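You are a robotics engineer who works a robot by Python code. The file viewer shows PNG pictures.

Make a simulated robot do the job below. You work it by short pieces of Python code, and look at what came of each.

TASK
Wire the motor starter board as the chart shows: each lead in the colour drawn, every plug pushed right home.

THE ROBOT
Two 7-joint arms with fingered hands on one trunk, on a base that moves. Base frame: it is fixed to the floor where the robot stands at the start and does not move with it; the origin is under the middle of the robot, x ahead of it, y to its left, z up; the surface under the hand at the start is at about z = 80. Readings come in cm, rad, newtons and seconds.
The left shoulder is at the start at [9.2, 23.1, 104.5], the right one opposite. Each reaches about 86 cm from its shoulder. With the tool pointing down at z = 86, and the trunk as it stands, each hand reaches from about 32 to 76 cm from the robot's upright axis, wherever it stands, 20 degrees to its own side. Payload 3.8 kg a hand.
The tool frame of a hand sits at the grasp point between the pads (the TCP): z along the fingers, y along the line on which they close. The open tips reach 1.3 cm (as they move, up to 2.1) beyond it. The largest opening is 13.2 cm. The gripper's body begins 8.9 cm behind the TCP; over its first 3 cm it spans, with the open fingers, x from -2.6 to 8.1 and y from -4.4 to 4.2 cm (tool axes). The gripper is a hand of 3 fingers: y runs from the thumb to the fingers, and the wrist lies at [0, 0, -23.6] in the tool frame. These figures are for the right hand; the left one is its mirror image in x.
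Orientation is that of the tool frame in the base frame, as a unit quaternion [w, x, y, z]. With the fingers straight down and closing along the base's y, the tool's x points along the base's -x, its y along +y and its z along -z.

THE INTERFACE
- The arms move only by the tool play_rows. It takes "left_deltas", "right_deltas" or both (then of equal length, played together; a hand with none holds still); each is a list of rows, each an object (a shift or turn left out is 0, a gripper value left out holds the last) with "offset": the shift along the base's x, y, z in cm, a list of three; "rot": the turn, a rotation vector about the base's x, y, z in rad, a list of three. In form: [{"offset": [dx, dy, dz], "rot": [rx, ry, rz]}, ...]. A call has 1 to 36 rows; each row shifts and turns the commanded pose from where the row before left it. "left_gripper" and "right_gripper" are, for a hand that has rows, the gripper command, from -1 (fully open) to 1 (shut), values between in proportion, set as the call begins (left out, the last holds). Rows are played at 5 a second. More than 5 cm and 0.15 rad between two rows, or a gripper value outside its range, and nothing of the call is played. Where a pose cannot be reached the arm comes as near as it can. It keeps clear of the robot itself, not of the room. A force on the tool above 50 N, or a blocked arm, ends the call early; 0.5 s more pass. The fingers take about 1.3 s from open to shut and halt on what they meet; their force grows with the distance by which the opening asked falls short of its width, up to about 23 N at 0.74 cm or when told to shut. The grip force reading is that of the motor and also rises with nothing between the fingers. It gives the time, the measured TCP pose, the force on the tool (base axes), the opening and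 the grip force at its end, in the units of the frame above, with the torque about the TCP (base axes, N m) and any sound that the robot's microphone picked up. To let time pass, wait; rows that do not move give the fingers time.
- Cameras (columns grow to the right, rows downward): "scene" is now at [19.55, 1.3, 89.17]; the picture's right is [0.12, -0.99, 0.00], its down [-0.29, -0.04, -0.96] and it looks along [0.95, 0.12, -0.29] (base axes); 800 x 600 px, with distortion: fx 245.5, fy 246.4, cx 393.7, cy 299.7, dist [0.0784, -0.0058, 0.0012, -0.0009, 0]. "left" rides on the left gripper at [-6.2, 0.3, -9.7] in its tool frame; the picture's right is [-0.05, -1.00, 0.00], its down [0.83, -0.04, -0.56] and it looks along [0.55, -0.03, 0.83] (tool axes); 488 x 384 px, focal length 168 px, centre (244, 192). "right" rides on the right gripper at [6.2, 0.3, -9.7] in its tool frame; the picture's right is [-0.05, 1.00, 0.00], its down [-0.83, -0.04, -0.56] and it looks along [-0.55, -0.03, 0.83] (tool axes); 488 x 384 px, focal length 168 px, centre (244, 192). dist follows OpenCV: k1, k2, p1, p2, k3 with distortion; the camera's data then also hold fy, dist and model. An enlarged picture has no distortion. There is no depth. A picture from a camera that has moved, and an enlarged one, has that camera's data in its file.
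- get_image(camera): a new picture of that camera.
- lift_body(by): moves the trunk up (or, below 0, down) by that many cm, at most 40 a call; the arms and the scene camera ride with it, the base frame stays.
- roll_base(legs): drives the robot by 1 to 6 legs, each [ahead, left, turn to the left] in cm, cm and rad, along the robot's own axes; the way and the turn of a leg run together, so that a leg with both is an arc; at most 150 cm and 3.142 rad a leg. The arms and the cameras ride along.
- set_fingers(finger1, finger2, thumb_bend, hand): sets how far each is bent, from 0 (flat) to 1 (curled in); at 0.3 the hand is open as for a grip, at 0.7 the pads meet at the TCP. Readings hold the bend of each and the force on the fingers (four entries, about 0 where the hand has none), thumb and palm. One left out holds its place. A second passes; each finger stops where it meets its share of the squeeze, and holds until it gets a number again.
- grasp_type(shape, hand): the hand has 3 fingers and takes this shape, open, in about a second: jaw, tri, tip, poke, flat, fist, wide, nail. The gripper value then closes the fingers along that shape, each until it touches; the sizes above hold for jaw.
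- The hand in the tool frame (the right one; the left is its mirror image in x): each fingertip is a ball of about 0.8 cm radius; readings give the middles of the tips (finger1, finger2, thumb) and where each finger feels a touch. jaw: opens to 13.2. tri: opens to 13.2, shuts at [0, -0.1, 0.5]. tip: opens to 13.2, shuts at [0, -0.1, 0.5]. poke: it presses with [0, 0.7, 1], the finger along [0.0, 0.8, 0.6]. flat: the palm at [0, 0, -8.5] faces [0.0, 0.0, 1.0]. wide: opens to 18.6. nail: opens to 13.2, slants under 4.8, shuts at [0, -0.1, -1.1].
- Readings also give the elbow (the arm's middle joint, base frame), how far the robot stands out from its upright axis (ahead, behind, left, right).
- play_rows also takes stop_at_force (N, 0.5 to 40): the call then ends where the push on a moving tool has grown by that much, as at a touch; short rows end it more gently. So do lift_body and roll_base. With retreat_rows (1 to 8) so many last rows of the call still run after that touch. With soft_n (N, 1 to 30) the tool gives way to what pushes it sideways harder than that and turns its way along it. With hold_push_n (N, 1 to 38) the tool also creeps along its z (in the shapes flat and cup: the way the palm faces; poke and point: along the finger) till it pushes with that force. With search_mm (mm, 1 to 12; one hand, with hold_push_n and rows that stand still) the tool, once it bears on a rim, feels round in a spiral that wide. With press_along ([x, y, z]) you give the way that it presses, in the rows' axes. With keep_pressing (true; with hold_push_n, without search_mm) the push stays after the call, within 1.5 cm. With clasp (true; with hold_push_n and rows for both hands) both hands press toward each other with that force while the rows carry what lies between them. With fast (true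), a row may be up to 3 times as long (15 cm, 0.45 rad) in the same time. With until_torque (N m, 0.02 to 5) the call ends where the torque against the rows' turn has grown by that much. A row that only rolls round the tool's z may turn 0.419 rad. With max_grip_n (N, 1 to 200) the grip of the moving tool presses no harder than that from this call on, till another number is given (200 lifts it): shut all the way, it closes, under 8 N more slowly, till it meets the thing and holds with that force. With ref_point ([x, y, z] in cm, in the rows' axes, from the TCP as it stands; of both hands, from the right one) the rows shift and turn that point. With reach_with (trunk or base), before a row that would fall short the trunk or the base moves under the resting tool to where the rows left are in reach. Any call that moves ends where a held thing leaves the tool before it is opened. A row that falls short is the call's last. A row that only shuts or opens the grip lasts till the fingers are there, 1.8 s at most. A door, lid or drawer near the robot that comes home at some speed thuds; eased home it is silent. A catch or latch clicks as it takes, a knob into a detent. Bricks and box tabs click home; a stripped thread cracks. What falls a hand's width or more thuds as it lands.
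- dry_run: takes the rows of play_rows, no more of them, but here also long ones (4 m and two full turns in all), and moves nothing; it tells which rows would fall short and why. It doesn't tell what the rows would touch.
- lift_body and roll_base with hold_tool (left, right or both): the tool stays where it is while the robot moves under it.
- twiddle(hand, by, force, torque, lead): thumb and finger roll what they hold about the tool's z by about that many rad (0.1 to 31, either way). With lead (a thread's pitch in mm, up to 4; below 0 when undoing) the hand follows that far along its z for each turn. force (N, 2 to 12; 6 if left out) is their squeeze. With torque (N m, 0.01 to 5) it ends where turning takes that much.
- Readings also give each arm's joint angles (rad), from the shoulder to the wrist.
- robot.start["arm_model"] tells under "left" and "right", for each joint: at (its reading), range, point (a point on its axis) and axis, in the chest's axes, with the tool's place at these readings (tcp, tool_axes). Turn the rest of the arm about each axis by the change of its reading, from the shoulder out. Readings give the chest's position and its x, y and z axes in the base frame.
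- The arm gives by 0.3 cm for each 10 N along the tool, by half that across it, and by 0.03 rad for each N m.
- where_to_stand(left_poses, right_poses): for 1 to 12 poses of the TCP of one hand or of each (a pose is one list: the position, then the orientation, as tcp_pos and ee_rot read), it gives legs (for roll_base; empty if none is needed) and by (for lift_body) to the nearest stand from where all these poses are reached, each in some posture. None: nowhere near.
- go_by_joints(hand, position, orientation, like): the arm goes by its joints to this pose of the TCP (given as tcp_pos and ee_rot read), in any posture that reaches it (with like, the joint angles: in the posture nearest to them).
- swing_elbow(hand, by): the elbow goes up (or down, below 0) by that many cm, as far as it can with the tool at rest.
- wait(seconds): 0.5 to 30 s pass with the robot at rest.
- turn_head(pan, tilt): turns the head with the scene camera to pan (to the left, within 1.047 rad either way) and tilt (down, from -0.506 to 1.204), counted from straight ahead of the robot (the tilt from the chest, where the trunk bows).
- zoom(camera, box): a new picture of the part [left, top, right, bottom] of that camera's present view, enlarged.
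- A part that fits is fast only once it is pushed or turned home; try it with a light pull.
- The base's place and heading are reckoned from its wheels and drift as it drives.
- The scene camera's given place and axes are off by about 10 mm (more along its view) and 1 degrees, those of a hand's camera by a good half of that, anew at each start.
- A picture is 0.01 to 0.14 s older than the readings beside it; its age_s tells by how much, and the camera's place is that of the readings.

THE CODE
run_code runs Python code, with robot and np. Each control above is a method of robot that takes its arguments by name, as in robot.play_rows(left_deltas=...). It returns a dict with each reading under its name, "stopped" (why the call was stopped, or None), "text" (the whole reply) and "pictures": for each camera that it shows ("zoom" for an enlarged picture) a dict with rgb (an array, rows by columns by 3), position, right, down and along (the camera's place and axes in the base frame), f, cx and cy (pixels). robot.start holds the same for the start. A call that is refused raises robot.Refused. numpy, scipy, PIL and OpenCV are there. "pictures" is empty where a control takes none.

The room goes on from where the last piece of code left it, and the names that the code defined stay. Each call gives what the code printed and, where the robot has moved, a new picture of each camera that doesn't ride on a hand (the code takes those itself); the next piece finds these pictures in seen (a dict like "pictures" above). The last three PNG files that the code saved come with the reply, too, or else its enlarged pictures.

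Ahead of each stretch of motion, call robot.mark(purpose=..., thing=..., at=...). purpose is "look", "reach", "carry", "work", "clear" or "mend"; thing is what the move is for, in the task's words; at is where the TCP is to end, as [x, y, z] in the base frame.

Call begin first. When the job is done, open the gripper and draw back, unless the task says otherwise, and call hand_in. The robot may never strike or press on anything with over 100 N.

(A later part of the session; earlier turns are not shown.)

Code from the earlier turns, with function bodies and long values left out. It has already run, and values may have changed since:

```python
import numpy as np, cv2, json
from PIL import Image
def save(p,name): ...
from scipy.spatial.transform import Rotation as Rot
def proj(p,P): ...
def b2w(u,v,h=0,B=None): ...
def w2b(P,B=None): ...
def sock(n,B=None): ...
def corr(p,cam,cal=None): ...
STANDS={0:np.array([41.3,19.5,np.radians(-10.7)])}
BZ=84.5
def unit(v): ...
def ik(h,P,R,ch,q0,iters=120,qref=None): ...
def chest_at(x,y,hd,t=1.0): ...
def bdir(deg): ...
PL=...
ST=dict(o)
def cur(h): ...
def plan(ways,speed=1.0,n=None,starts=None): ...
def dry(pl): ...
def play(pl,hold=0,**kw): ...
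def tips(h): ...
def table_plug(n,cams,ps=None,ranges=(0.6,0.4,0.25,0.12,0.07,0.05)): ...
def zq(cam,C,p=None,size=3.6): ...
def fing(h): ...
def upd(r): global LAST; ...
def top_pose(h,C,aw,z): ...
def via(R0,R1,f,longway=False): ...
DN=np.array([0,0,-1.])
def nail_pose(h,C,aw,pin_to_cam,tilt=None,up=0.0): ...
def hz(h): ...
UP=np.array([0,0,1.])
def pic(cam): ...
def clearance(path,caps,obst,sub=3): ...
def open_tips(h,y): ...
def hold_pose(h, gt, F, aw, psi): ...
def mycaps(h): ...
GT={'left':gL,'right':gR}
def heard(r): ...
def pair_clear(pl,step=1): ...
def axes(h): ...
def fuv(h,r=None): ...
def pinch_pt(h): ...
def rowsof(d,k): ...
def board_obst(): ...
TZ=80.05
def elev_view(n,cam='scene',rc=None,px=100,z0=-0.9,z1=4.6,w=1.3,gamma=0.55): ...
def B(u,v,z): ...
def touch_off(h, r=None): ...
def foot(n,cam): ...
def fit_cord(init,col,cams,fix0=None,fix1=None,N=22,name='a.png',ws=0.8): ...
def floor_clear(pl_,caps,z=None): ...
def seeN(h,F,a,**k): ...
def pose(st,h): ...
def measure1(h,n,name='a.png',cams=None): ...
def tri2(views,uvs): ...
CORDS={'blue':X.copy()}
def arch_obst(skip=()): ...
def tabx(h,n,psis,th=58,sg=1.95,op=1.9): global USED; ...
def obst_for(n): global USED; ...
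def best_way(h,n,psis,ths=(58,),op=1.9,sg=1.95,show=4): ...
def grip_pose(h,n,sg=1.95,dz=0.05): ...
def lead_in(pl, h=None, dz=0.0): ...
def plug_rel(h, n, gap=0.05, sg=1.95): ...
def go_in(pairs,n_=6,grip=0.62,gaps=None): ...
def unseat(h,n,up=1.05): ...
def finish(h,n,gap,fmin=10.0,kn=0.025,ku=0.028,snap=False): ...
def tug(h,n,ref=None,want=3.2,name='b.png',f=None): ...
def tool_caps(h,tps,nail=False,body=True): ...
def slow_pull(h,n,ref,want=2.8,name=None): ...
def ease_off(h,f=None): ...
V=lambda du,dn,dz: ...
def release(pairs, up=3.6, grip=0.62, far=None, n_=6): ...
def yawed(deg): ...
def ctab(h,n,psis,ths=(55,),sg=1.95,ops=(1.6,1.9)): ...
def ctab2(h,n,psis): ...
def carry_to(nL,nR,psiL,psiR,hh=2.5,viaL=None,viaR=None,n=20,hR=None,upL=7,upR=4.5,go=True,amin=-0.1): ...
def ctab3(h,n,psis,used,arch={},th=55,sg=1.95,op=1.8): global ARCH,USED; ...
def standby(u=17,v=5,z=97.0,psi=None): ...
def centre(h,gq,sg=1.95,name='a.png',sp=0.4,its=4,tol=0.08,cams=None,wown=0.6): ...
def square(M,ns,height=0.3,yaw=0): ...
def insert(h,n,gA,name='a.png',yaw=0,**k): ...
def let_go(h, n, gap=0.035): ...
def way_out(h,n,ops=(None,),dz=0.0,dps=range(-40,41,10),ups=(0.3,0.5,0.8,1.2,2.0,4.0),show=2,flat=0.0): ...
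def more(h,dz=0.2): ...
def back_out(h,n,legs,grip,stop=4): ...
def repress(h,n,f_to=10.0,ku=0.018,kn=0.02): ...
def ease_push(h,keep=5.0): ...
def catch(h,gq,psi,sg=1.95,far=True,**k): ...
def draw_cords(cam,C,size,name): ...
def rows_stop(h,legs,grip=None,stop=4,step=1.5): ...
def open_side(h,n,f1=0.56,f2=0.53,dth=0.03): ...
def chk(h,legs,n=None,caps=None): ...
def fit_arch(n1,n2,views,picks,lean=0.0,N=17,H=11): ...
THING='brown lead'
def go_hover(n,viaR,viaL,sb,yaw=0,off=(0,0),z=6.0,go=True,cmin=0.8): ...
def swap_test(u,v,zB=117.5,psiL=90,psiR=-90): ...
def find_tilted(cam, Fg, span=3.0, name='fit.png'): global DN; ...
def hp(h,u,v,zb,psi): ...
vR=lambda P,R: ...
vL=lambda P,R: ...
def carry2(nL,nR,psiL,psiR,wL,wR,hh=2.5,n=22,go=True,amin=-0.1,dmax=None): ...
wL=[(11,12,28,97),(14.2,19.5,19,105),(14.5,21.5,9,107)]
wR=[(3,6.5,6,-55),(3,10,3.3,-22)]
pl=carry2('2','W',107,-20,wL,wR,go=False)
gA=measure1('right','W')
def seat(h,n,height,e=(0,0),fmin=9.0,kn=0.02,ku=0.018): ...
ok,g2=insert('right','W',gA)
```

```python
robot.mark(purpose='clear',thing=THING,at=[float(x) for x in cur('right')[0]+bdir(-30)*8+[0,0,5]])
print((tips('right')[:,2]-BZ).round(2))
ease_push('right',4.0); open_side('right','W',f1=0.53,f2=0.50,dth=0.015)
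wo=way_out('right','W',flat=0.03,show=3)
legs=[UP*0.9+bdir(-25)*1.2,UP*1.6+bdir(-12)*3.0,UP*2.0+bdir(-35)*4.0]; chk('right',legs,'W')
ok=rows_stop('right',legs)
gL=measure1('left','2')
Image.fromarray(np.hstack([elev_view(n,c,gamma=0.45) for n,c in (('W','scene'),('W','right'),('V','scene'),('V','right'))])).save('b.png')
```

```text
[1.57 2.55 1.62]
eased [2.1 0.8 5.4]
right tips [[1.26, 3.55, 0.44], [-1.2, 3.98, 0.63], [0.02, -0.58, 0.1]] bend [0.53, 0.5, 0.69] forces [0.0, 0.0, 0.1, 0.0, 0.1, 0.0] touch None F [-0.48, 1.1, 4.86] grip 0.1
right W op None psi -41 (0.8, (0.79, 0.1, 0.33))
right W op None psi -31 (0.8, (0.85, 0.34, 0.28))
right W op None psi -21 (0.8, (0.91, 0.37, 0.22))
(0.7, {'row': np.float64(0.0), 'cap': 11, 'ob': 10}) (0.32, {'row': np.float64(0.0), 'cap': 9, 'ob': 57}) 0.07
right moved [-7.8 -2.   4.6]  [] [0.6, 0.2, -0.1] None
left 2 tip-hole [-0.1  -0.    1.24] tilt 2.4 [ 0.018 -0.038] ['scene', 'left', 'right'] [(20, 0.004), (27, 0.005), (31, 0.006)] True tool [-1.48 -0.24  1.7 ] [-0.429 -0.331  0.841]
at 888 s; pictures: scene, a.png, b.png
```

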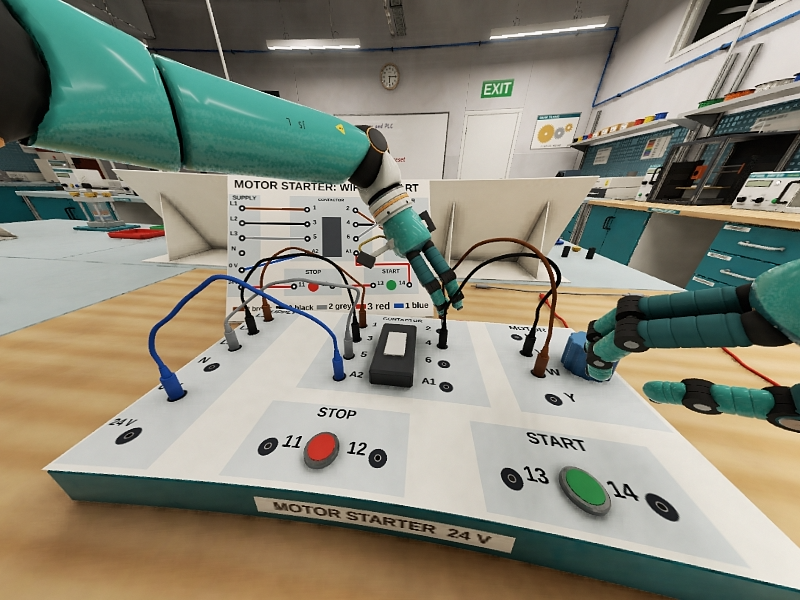

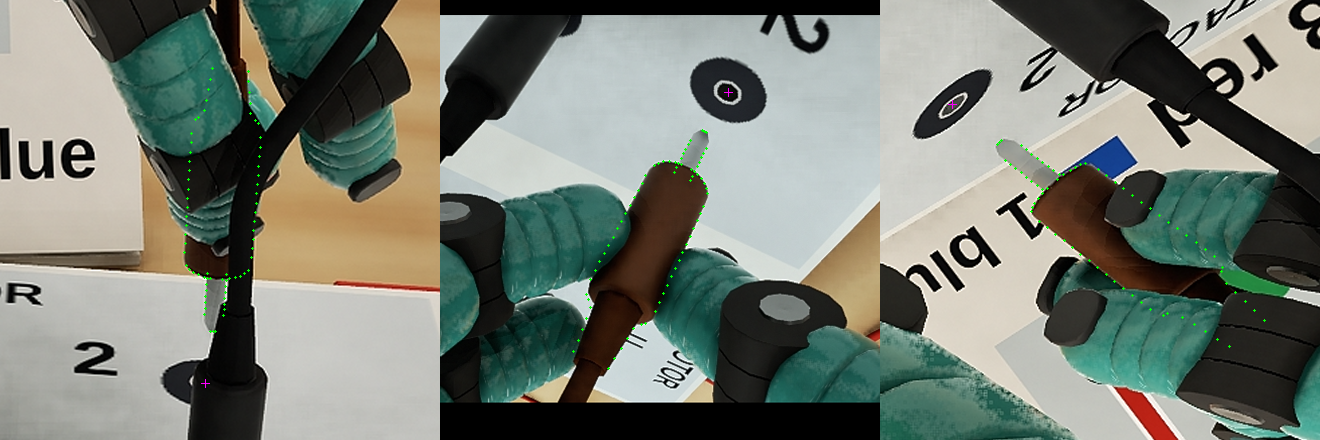

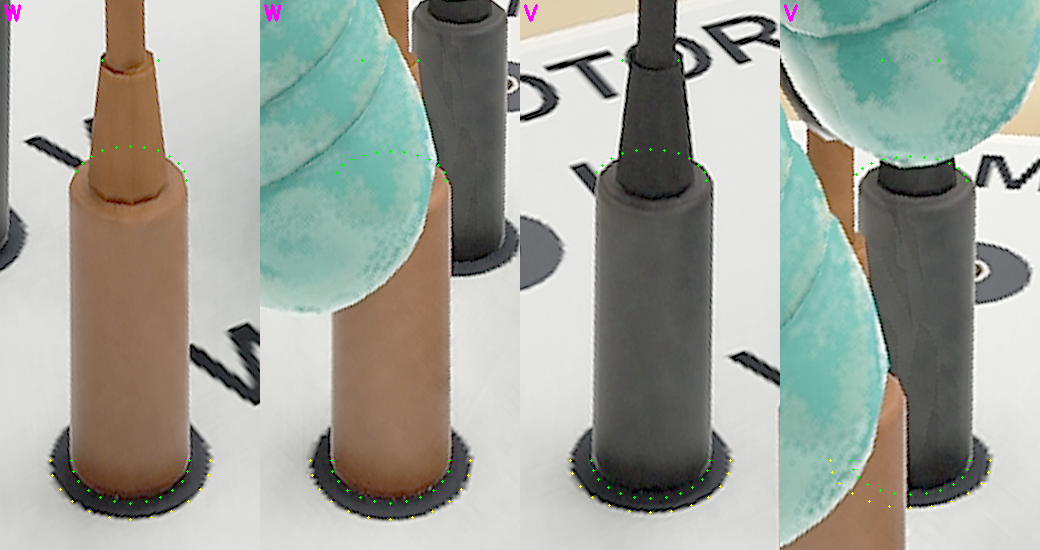

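```python
ok,g2=insert('left','2',gL); print(ok); fing('left')
Image.fromarray(np.hstack([elev_view('2',c,gamma=0.45) for c in ('left','right')])).save('b.png')
```

```text
left 2 tip-hole [0.07 0.04 0.28] tilt 0.4 [-0.005  0.005] ['scene', 'left', 'right'] [(18, 0.005), (27, 0.004), (29, 0.008)] True tool [-1.47 -0.24  1.71] [-0.431 -0.333  0.839]
left 2 entry pinch moved [0.03 0.02] gap~ 0.56 F [0.4 0.1 4.1]  [] [14.7, 14.5] off 0.02
left 2 push pinch moved [0.08 0.06] gap~ -0.19 F [ 0.4 -0.2  7.8]  ['heard: snap'] [15.2, 14.0] off -0.0
left 2 more pinch moved [0.09 0.06] gap~ -0.21 F [-0.1 -0.5  9.4]  [] [14.7, 15.0] off 0.04
True
left tips [[-1.09, 1.59, 0.53], [1.16, 2.24, 0.47], [-0.05, -0.42, 0.1]] bend [0.66, 0.62, 0.73] forces [14.7, 0.0, 0.1, 0.0, 15.0, 0.1] touch [[-0.86, 1.31, 0.27], None, [-0.31, 0.21, 0.17]] F [-0.17, -0.51, 9.44] grip 15.1
at 895 s; pictures: scene, a.png, b.png
```

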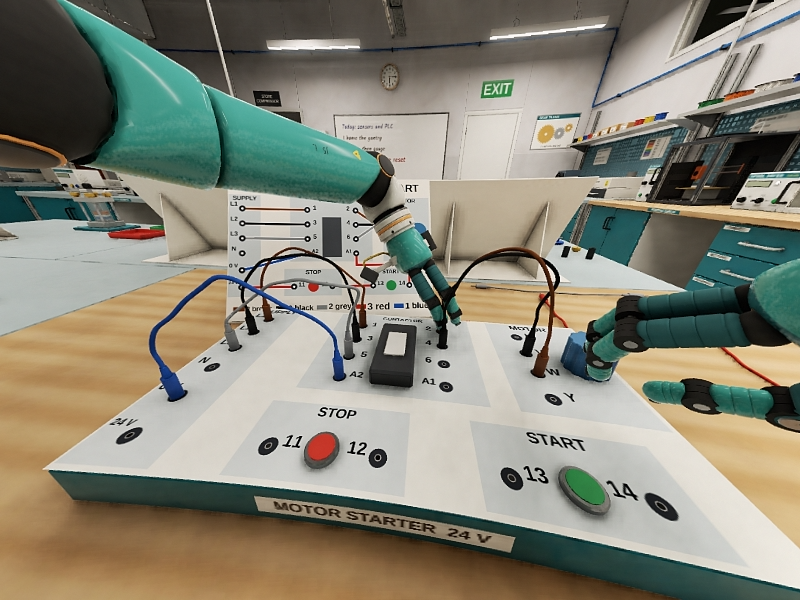

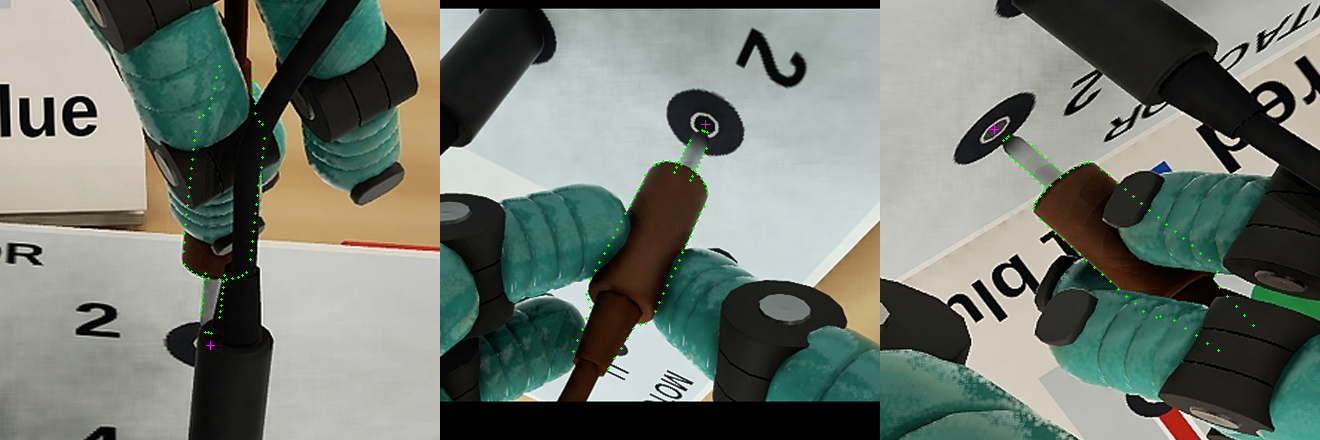

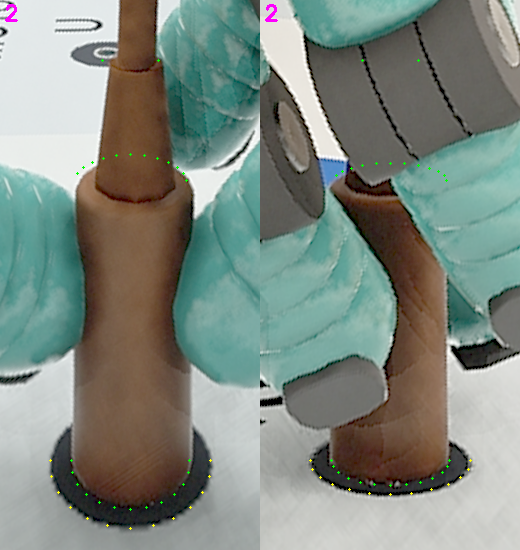

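```python
robot.mark(purpose='clear',thing=THING,at=[float(x) for x in cur('left')[0]+bdir(100)*6+[0,0,7]])
ease_push('left',4.0); open_side('left','2',f1=0.625,f2=0.585,dth=0.05)
wo=way_out('left','2',flat=0.05,show=4)
Image.fromarray(hz('left')).save('a.png')
```

```text
eased [-0.3 -1.3  5.9]
left tips [[-1.13, 1.98, 0.42], [1.23, 2.8, 0.51], [0.05, -0.84, 0.31]] bend [0.63, 0.58, 0.7] forces [0.0, 0.0, 0.1, 0.0, 0.0, 0.1] touch None F [-0.08, -0.23, 2.48] grip 0.1
left 2 op None psi 100 (1.2, (0.2, 0.3, 0.07))
left 2 op None psi 110 (1.2, (0.24, 0.34, 0.04))
left 2 op None psi 110 (2.0, (0.17, 0.27, 0.08))
left 2 op None psi 90 (1.2, (0.15, 0.12, 0.02))
at 896 s; pictures: scene, a.png
```

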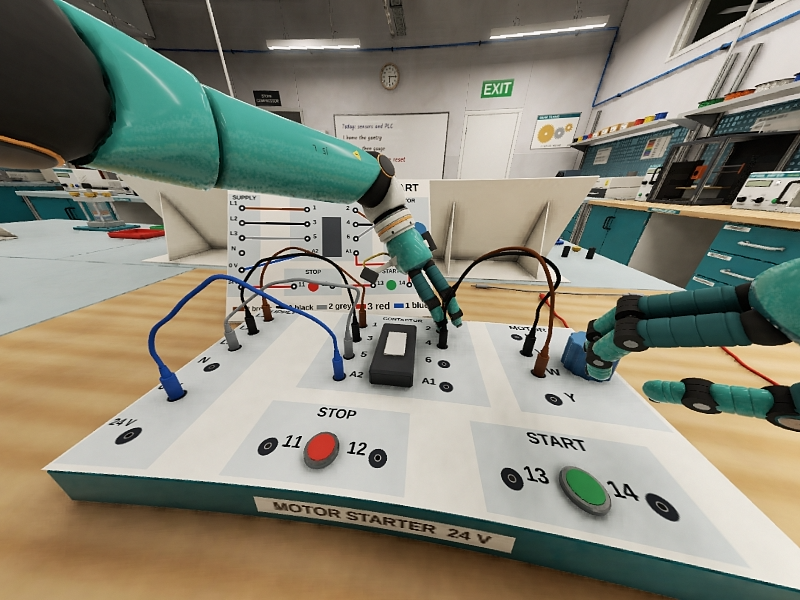

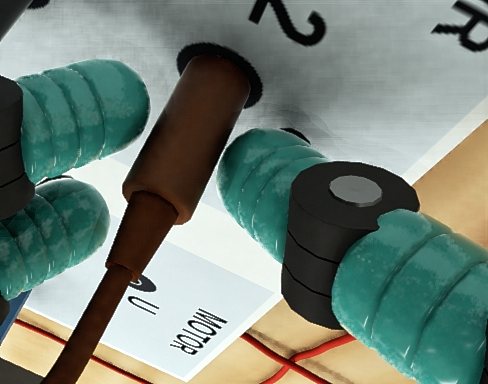

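```python
legs=[unit(bdir(103)+UP*1.1)*1.6,unit(bdir(92)+UP*0.9)*3.0,unit(bdir(95)+UP*1.2)*3.5]; chk('left',legs,'2')
ok=rows_stop('left',legs); fing('left')
save(pic('left'),'a.png'); save(zq('scene',B(14,17,92),size=13),'c.png')
Image.fromarray(np.hstack([elev_view(n,c,gamma=0.45) for n,c in (('2','left'),('2','right'),('4','left'),('4','right'),('4','scene'))])).save('b.png')
```

```text
(0.02, {'row': np.float64(0.0), 'cap': 1, 'ob': 40}) (-0.25, {'row': np.float64(2.0), 'cap': 17, 'ob': 5}) 0.08
left moved [1.7 5.4 5.9]  [] [-0.2, 0.2, 1.1] None
left tips [[-1.22, 2.07, 0.49], [1.23, 2.8, 0.51], [0.04, -1.43, 0.39]] bend [0.62, 0.58, 0.67] forces [0.1, 0.0, 0.0, 0.0, 0.1, 0.0] touch None F [-0.2, 0.2, 1.1] grip 0.2
at 900 s; pictures: scene, a.png, c.png, b.png
```

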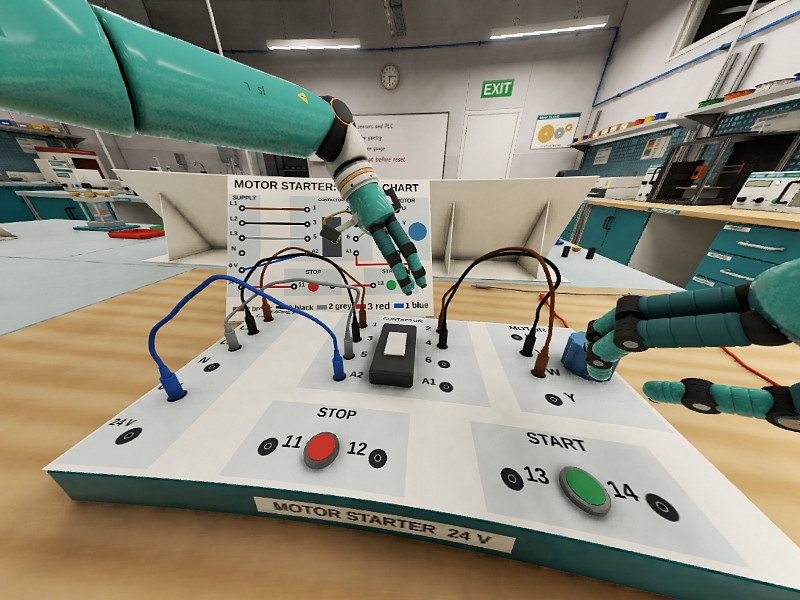

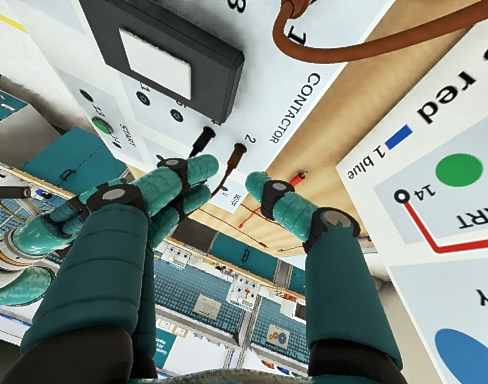

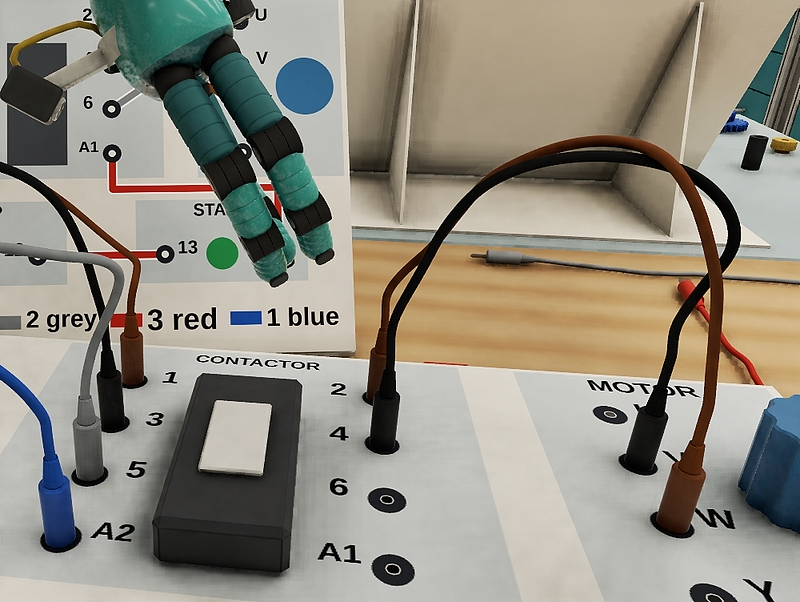

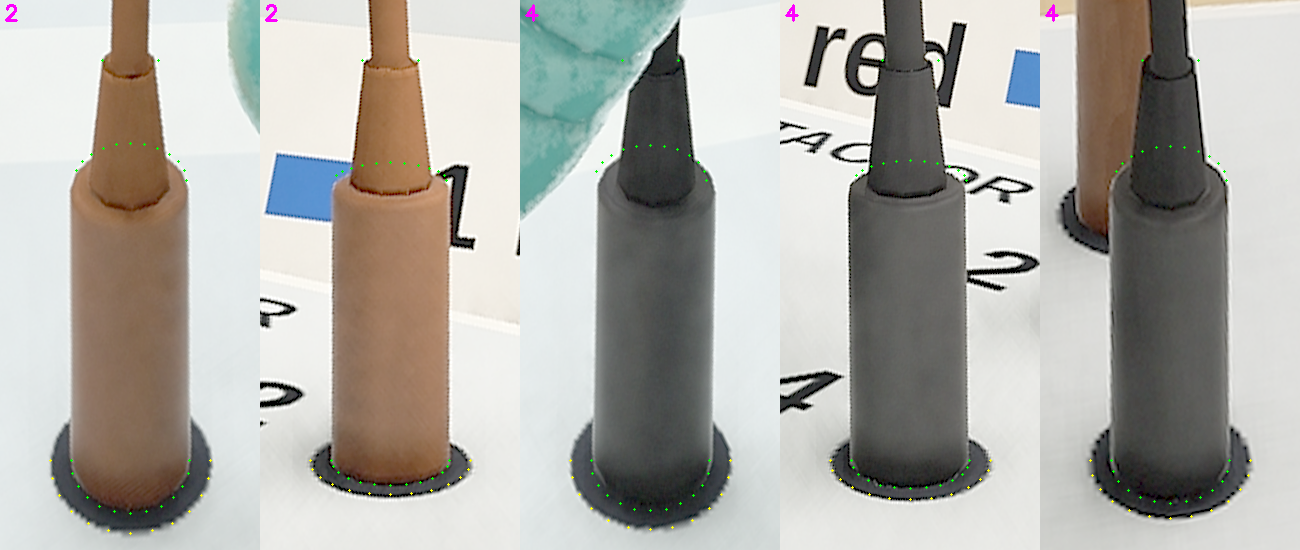

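```python
print(robot.start['chest position'],robot.start['chest axes'],robot.start['trunk travel left (down, up)'],robot.start['stands out'])
print(ST['chest position'],ST['trunk travel left (down, up)'],w2b(np.array(pic('scene')['position'])),w2b(np.array(ST['chest position'])))
g=table_plug('grey2L',['scene'],ranges=(0.8,0.6,0.4,0.25,0.12,0.07,0.05)); print(w2b(g['F']-1.4*g['a']))
def pose7(P,R): q=Rot.from_matrix(R).as_quat(); return [float(x) for x in np.r_[P,q[3],q[:3]]]
for u,v,dirn in ((1.8,51.7,90),(0,44,45),(0,40,30),(0,36,30)):
    P,R=nail_pose('right',B(u,v,TZ+0.75),bdir(dirn),True,tilt=0); r=robot.where_to_stand(right_poses=[pose7(P,R)]); print((u,v),r['text'][:200])
```

```text
[5.17, -0.08, 102.48] [[0.8578, 0.0, -0.514], [0.0, 1.0, 0.0], [0.514, 0.0, 0.8578]] [-32.5, 15.7] [52.2, 28.3, 50.8, 40.4]
[8.68, 42.04, 117.71] [-47.4, 0.8] [ 18.30315022 -13.43630681  21.27112063] [ 17.09691865 -35.78233566  33.21112063]
grey2L F [91.91 11.59 80.88] a [0.321 0.947 0.006] [65] 0.44
[ 1.85546021 51.56792572 -3.62849193]
(1.8, 51.7) legs: [[15.0, 0.0, 0.0], [0.0, 0.0, 0.524]]
by: -10.0
(0, 44) legs: [[15.0, 0.0, 0.0], [0.0, 0.0, 0.262]]
by: -10.0
(0, 40) legs: [[15.0, 0.0, 0.0], [0.0, 0.0, 0.262]]
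by: -10.0
(0, 36) legs: [[15.0, 0.0, 0.0]]
by: -10.0
at 900 s; pictures: scene, fit.png
```

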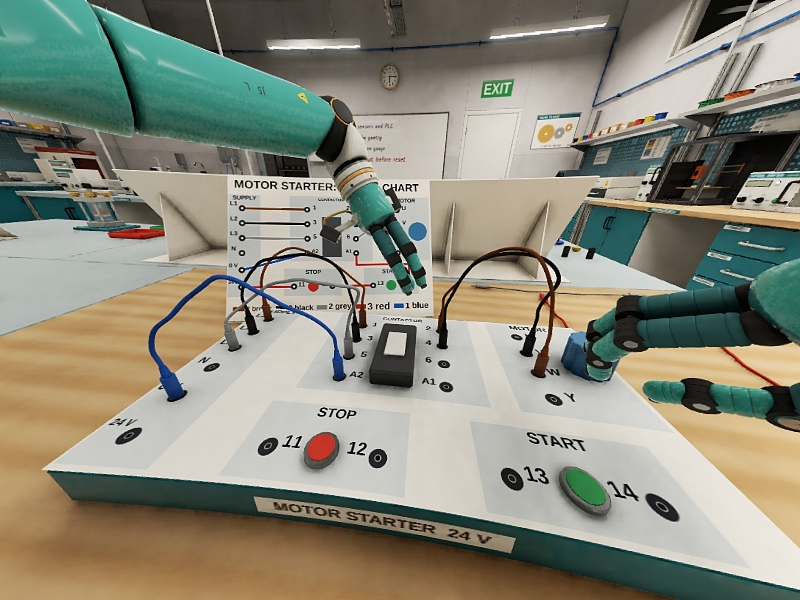

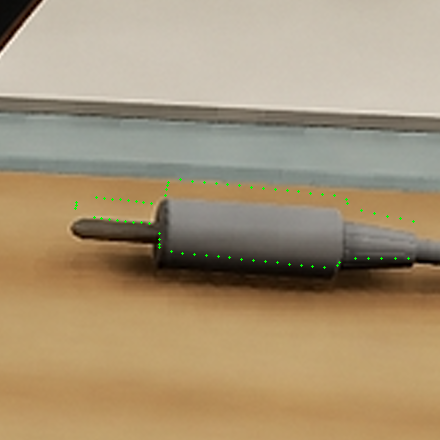

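```python
print(STANDS)
Z=zq('scene',B(0,54,81),size=14); save(Z,'a.png')
x,y,hd=ST['robot x, y, heading']
for ptc in (True,False):
  P,R=nail_pose('right',B(1.8,51.5,TZ+0.75),bdir(92),ptc,tilt=0)
  for t in (1.0,0.6,0.3,0.0):
    s=''
    for th in (30,40,50,60,70):
        best=None
        for q0 in ([1.3,0.88,-1.37,0.62,1.7,-1.28,-2.8],[1.3,0.88,-1.37,0.62,1.7,-1.28,0.5]):
            q,e,mm,pts=ik('right',P,R,chest_at(x,y,hd+np.radians(th),t),q0,150)
            if best is None or e<best[1]: best=(q,e,mm,pts)
        q,e,mm,pts=best; s+=' | %d: e%.1f m%.2f q4 %.2f q7 %.1f'%(th,e,mm,q[3],q[6])
    print(ptc,t,s)
```

```text
{0: array([40.80370321, 18.94521262, -0.18906336]), 1: array([40.4997399 , 18.37178661, -0.19380216])}
True 1.0  | 30: e11.0 m0.03 q4 0.06 q7 0.1 | 40: e7.6 m0.03 q4 0.06 q7 0.1 | 50: e6.0 m0.03 q4 0.06 q7 0.0 | 60: e4.0 m0.03 q4 0.36 q7 -3.0 | 70: e3.4 m0.03 q4 0.45 q7 -3.0
True 0.6  | 30: e7.2 m0.03 q4 0.06 q7 0.1 | 40: e5.0 m0.33 q4 0.36 q7 0.2 | 50: e2.8 m0.03 q4 0.36 q7 -3.0 | 60: e1.9 m0.03 q4 0.45 q7 -3.0 | 70: e1.1 m0.05 q4 0.08 q7 -0.1
True 0.3  | 30: e5.4 m0.40 q4 0.43 q7 0.3 | 40: e2.7 m0.03 q4 0.31 q7 -3.0 | 50: e1.0 m0.04 q4 0.08 q7 -0.0 | 60: e0.0 m0.22 q4 0.26 q7 0.0 | 70: e3.3 m0.03 q4 0.63 q7 -3.0
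True 0.0  | 30: e3.8 m0.33 q4 0.37 q7 0.2 | 40: e1.1 m0.03 q4 0.37 q7 -3.0 | 50: e0.0 m0.39 q4 0.43 q7 0.1 | 60: e0.0 m0.43 q4 0.47 q7 0.1 | 70: e2.1 m0.03 q4 0.64 q7 -0.1
False 1.0  | 30: e11.3 m0.03 q4 0.11 q7 -3.0 | 40: e9.3 m0.03 q4 0.09 q7 -3.0 | 50: e5.4 m0.03 q4 0.28 q7 -3.0 | 60: e3.8 m0.03 q4 0.36 q7 -3.0 | 70: e3.2 m0.03 q4 0.45 q7 -3.0
False 0.6  | 30: e8.5 m0.18 q4 0.36 q7 -2.8 | 40: e6.7 m0.16 q4 0.36 q7 -2.8 | 50: e2.6 m0.03 q4 0.36 q7 -3.0 | 60: e1.8 m0.03 q4 0.46 q7 -3.0 | 70: e2.0 m0.03 q4 0.54 q7 -3.0
False 0.3  | 30: e5.5 m0.03 q4 0.15 q7 -3.0 | 40: e5.0 m0.03 q4 0.14 q7 -3.0 | 50: e1.1 m0.03 q4 0.43 q7 -3.0 | 60: e0.9 m0.03 q4 0.52 q7 -3.0 | 70: e1.6 m0.03 q4 0.59 q7 -3.0
False 0.0  | 30: e5.0 m0.15 q4 0.36 q7 -2.8 | 40: e1.0 m0.03 q4 0.37 q7 -3.0 | 50: e0.1 m0.03 q4 0.49 q7 -3.0 | 60: e2.3 m0.03 q4 0.75 q7 -3.0 | 70: e3.9 m0.03 q4 0.66 q7 -3.0
at 900 s; pictures: a.png
```

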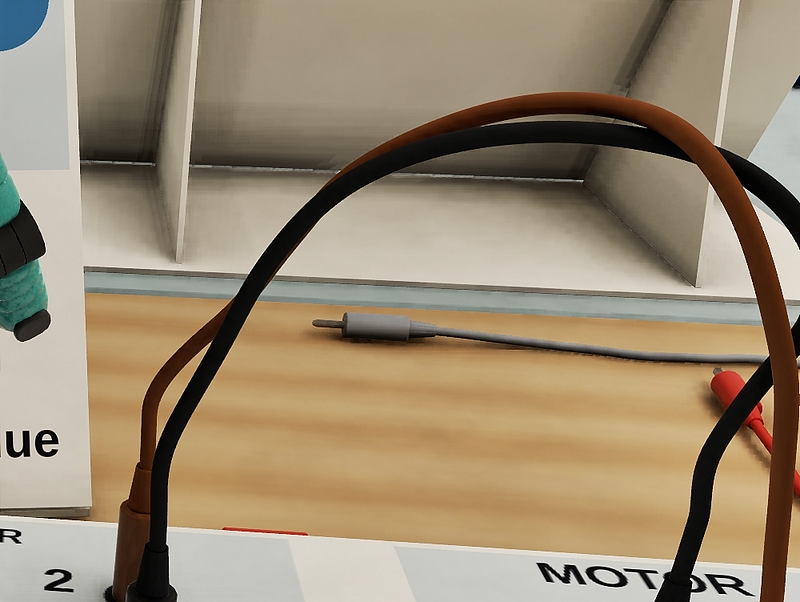

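```python
ZZ=[zq(c,B(8,15,92),size=12) for c in ('scene','right','left')]
for Z,nm in zip(ZZ,'abc'): save(Z,nm+'.png')
```

```text
at 900 s; pictures: a.png, b.png, c.png
```

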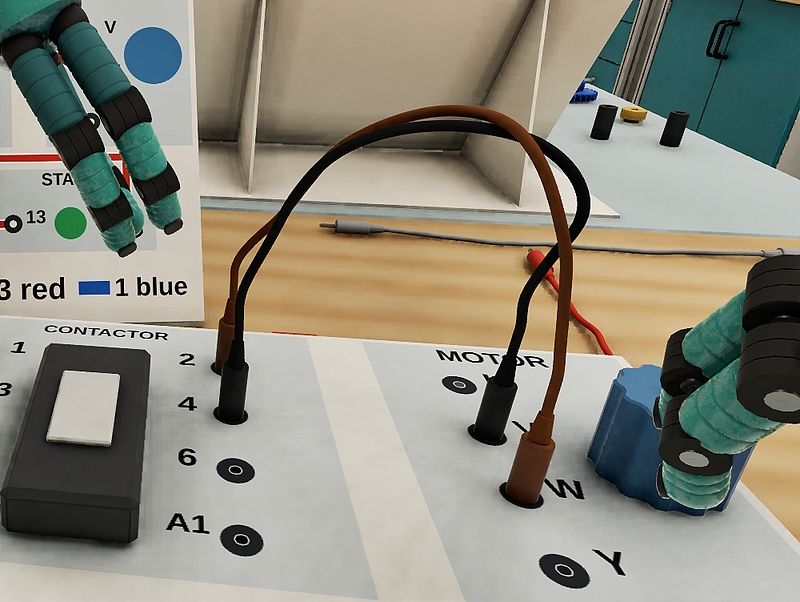

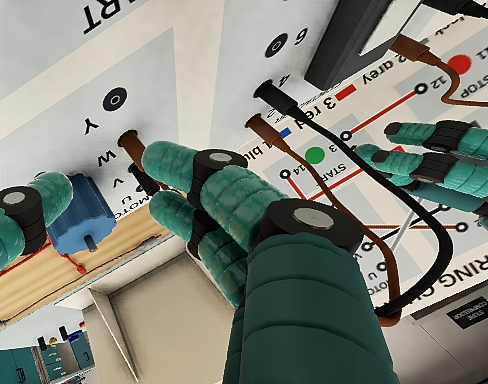

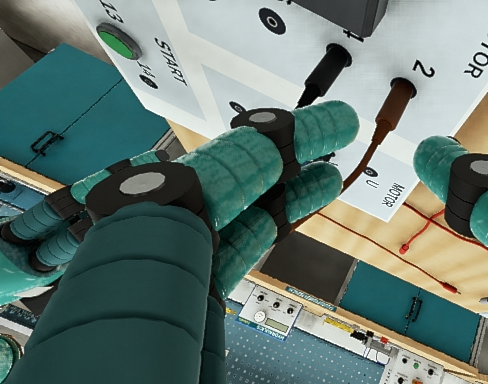

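```python
CORDS['black1']=fit_arch('4','V',ZZ,[[(241,310),(262,255),(290,200),(335,155),(400,130),(470,127),(540,143),(578,185),(580,222),(548,262),(524,305),(515,345)],[(320,130),(360,163),(410,205),(440,235),(442,262),(420,290),(390,310)],[]],lean=0.3)
CORDS['brown1']=fit_arch('2','W',ZZ,[[(233,280),(245,248),(272,222),(345,142),(390,120),(450,110),(505,120),(540,160),(562,220),(564,300),(558,370)],[(305,165),(335,200),(370,235),(392,270),(397,305),(388,322)],[(368,160),(345,187),(300,220)]],lean=0.3)
THING='red lead'; TH=55
c,a=PL['red1']; Pg,Rg=top_pose('right',c,bdir(0),0); Ph=B(-15.2,11.4,TZ+8.0)
P0,R0=cur('right'); Pl0,Rl0=cur('left'); Ps,Rs=standby(17,4)
pl=plan({'right':[(B(-7,4,92.5),via(R0,Rg,0.5)),(Ph,Rg)],'left':[(Pl0+[0,0,8]+bdir(0)*-0.5,Rl0),(B(21,12,105),via(Rl0,Rs,0.6)),(Ps,Rs)]})
t=dry(pl); print(len(pl['right'][0]),t,pair_clear(pl))
cp={'left':mycaps('left'),'right':tool_caps('right',open_tips('right',7.4))}
cl=[(clearance(pl[h],cp[h],board_obst()),clearance(pl[h],cp[h],arch_obst())) for h in pl]; print(cl)
```

```text
cost 10.7
[[14.5, 17.0, 4.0], [14.5, 16.8, 5.8], [14.2, 16.5, 7.6], [13.8, 16.1, 9.4], [13.4, 15.6, 11.1], [12.8, 14.8, 12.7], [11.7, 14.1, 14.0], [10.1, 13.7, 14.7], [8.3, 13.5, 15.0], [6.4, 13.7, 14.9], [4.8, 14.0, 14.0], [3.6, 14.5, 12.8], [2.9, 15.1, 11.2], [3.0, 15.8, 9.5], [3.2, 16.4, 7.7], [3.1, 16.8, 5.9], [3.0, 17.0, 4.0]]
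cost 9.8
[[14.5, 21.0, 4.0], [14.5, 21.1, 5.8], [14.0, 20.5, 7.5], [13.3, 19.6, 8.9], [12.6, 18.8, 10.4], [12.0, 17.9, 11.9], [11.2, 17.0, 13.3], [10.1, 16.0, 14.4], [8.8, 15.0, 15.2], [7.3, 14.0, 15.4], [5.9, 13.4, 14.5], [4.9, 13.1, 13.0], [4.3, 12.9, 11.3], [3.8, 12.9, 9.5], [3.4, 12.9, 7.7], [3.1, 12.9, 5.8], [3.0, 13.0, 4.0]]
11 every row is in reach (17.1, 0)
[((0.76, {'row': np.float64(10.0), 'cap': 6, 'ob': 8}), (2.6, {'row': np.float64(0.0), 'cap': 5, 'ob': 75})), ((3.85, {'row': np.float64(0.0), 'cap': 5, 'ob': 50}), (0.45, {'row': np.float64(0.0), 'cap': 17, 'ob': 5}))]
at 900 s; pictures: scene
```

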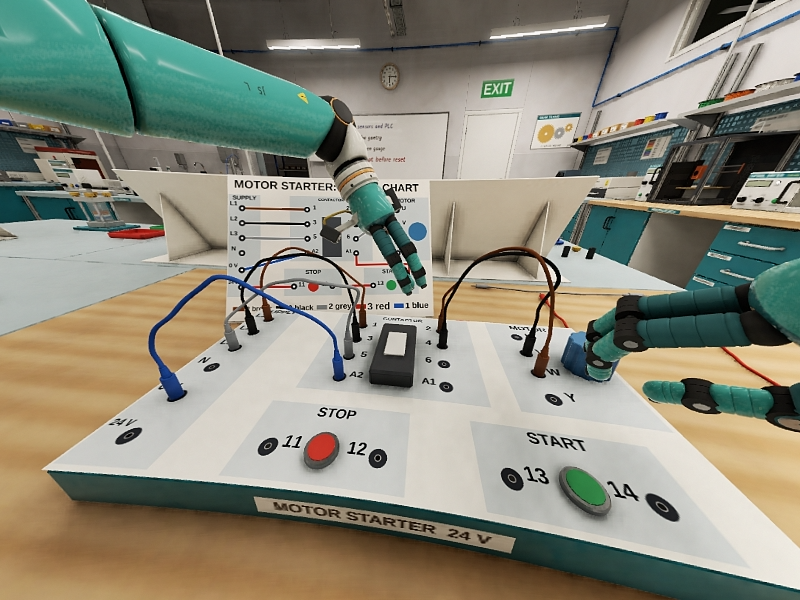

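```python
robot.mark(purpose='reach',thing='red lead: its plug on the bench',at=[float(x) for x in Ph])
r=play(pl,left_gripper=0.6,right_gripper=-0.8); assert not r['stopped']
r=upd(robot.grasp_type(shape='nail',hand='right')); print(r['right_fingertips'])
g=table_plug('red1',['right'],ranges=(0.8,0.6,0.4,0.25,0.12,0.07,0.05)); print(w2b(g['F']-1.4*g['a']),w2b(g['F']))
p=pic('right'); save(p,'a.png'); pc=corr(p,'right')
def bortho(pc,z,ur,vr,s=30):
    us=np.arange(ur[1],ur[0],-1/s); vs=np.arange(vr[1],vr[0],-1/s); U,V_=np.meshgrid(us,vs); Pw=b2w(0,0)[None]+U.reshape(-1,1)*bdir(90)+V_.reshape(-1,1)*bdir(180); Pw[:,2]=z
    uv=proj(pc,Pw).astype(np.float32); im=cv2.remap(np.asarray(pc['rgb']).astype(np.uint8),uv[:,0].reshape(U.shape),uv[:,1].reshape(U.shape),cv2.INTER_CUBIC).copy()
    for u in np.arange(np.ceil(ur[0]/2)*2,ur[1],2): x=int((ur[1]-u)*s); cv2.line(im,(x,0),(x,12),(0,255,255),1); cv2.putText(im,'%g'%u,(x-8,24),0,0.35,(255,0,255),1)
    for v in np.arange(np.ceil(vr[0]/2)*2,vr[1],2): y=int((vr[1]-v)*s); cv2.line(im,(0,y),(10,y),(0,255,255),1); cv2.putText(im,'%g'%v,(12,y+4),0,0.35,(255,0,255),1)
    return im
Image.fromarray(np.hstack([bortho(pc,z,(-16,-2),(2,24)) for z in (TZ,TZ+0.6,BZ)])).save('b.png'); print([w2b(t_).round(2) for t_ in tips('right')])
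```

```text
right at [48.66  1.45 87.81] off [-0.1   0.19 -0.24] ang 0.56 F [0.1, 0.1, 0.3] q [ 1.34  1.32 -1.33  1.77  1.57 -1.3  -0.82]
left at [ 45.27  40.4  101.88] off [ 0.02 -0.06 -0.15] ang 0.21 F [-1.0, 0.2, 0.0] q [ 1.38  1.23 -1.    2.37 -1.58  1.01  2.14]
['stops so far: 1, the hardest at 54 N']
[[1.21, 7.47, 0.53], [-1.14, 7.47, 0.46], [0.06, -7.52, 0.42]]
red1 F [48.4   8.   80.56] a [-0.968  0.248  0.036] [69] 0.52
[-8.73851996 11.14787876 -3.99263622] [-8.65856204  9.75105184 -3.9428236 ]
[array([-7.46, 10.21,  2.91]), array([-7.47, 12.56,  2.98]), array([-22.45,  11.26,   2.97])]
at 903 s; pictures: scene, fit.png, a.png, b.png
```

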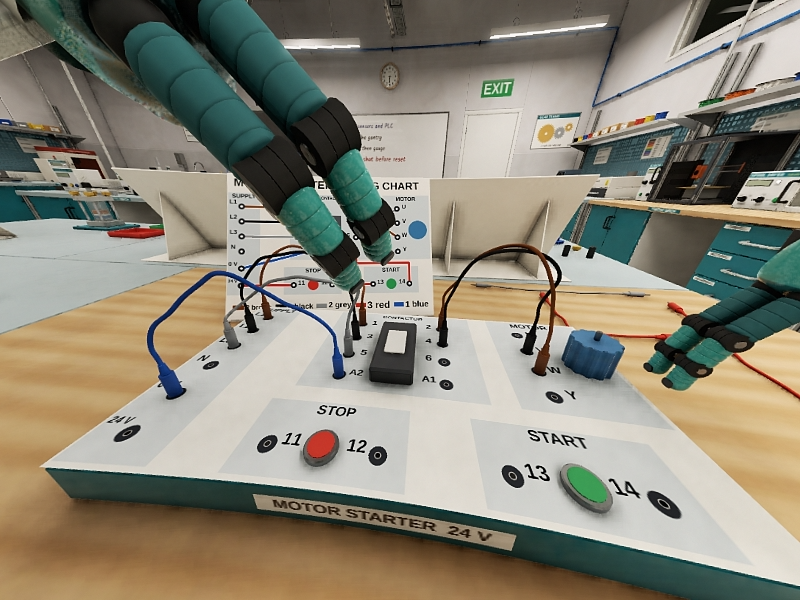

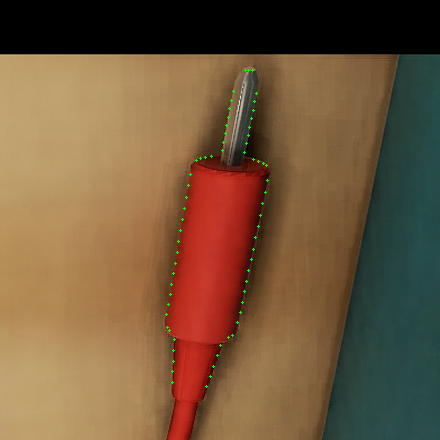

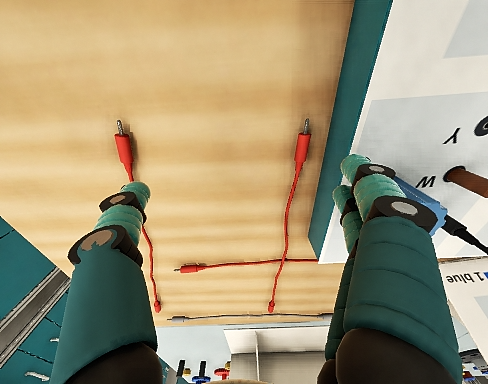

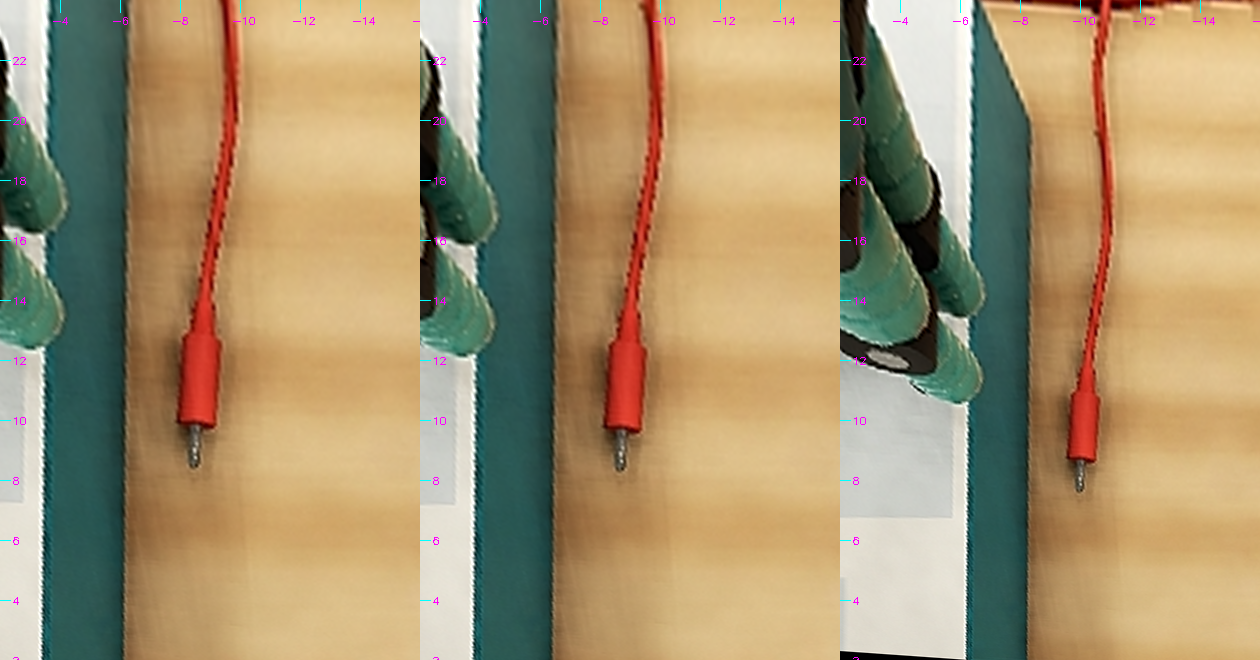

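```python
d=bdir(90)*0.14+bdir(0)*0.22
ok=rows_stop('right',[d-UP*1.5,-UP*3.6,-UP*1.2],stop=3,step=1.2); T=tips('right'); print([w2b(t_).round(2) for t_ in T],(T[:,2]-TZ).round(2))
Image.fromarray(np.asarray(zq('right',T[0],size=5)['rgb']).astype(np.uint8)).save('a.png')
if (T[:2,2]-TZ).max()<1.3:
    robot.mark(purpose='work',thing='red lead: draw its plug out from the board',at=[float(x) for x in cur('right')[0]])
    r=upd(robot.play_rows(right_deltas=[{'offset':[0,0,0.05]}]+[{}]*3,right_gripper=0.2)); pic('right'); T=tips('right'); print(r['stopped'],r['right_ft_force'],r['right_fingertips'],[w2b(t_).round(2) for t_ in T],(T[:,2]-TZ).round(2))
    p=pic('right'); save(p,'c.png'); Image.fromarray(bortho(corr(p,'right'),TZ+0.6,(-20,-4),(4,22))).save('b.png')
```

```text
right moved [-0.1 -0.1 -6.4]  [] [0.1, 0.0, 0.0] None
[array([-7.6 , 10.1 , -3.44]), array([-7.61, 12.45, -3.36]), array([-22.6 ,  11.14,  -3.39])] [1.01 1.09 1.06]
None [-0.1, 0.5, -0.4] [[1.17, 3.42, -0.84], [-1.25, 3.38, -0.78], [-0.03, -3.54, -0.93]] [array([-11.55,  10.05,  -1.93]), array([-11.6 ,  12.47,  -1.99]), array([-18.51,  11.22,  -1.86])] [2.52 2.46 2.58]
at 910 s; pictures: scene, a.png, c.png, b.png
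```

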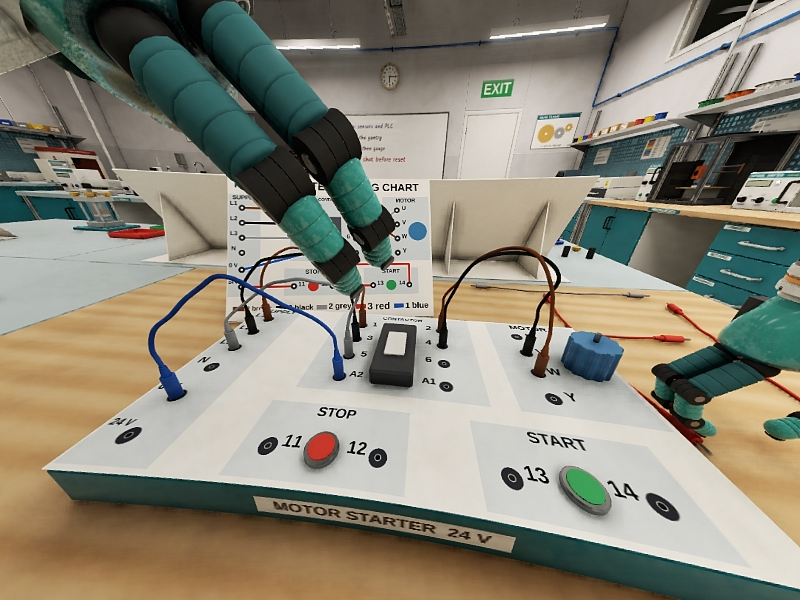

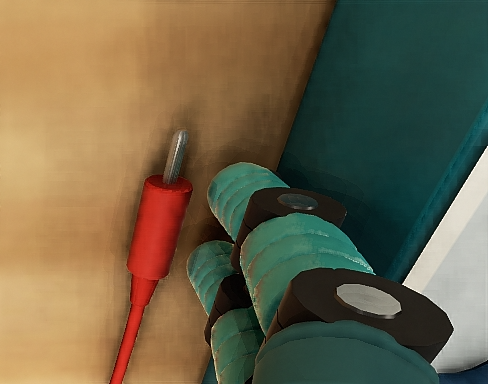

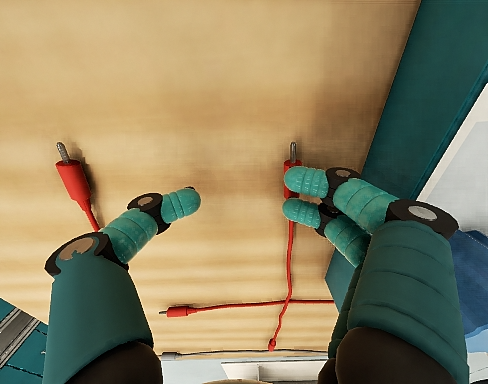

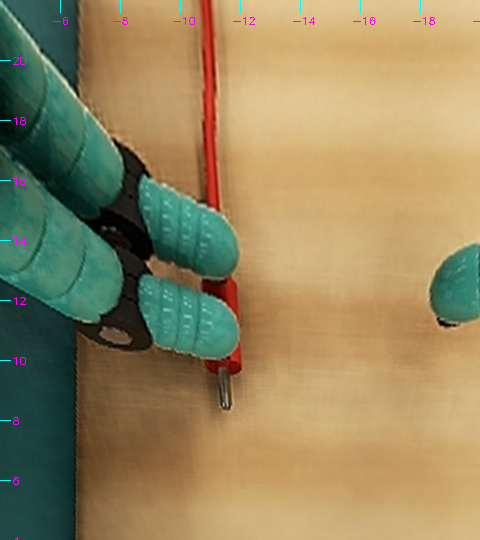

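```python
r=upd(robot.play_rows(right_deltas=rowsof(UP*0.8,1)))
rows=[{}]+rowsof(-UP*0.95,2)+[{'offset':[float(x) for x in bdir(-90)*f]} for f in (0.7,1.2,1.2,0.7)]+[{}]
r=upd(robot.play_rows(right_deltas=rows,right_gripper=-0.45)); pic('right'); T=tips('right'); print(r['stopped'],r['right_ft_force'],r['right_fingertips'],[w2b(t_).round(2) for t_ in T],(T[:,2]-TZ).round(2))
PL['red1']=(b2w(w2b(T[0])[0]-1.35,11.2)[:2],unit(bdir(-12))[:2])
g=table_plug('red1',['right'],ranges=(0.8,0.6,0.4,0.25,0.12,0.07,0.05)); print(w2b(g['F']-1.4*g['a']))
p=pic('right'); save(p,'c.png')
```

```text
None [-0.1, -0.2, -0.7] [[1.19, 5.63, 0.52], [-1.21, 5.63, 0.45], [0.0, -5.66, 0.46]] [array([-13.33,  10.11,  -3.52]), array([-13.35,  12.51,  -3.45]), array([-24.63,  11.21,  -3.51])] [0.93 1.   0.94]
red1 F [47.22  1.77 80.7 ] a [-0.995  0.096  0.03 ] [69] 0.39
[-14.86179119  11.18830533  -3.84150614]
at 913 s; pictures: scene, fit.png, c.png
```

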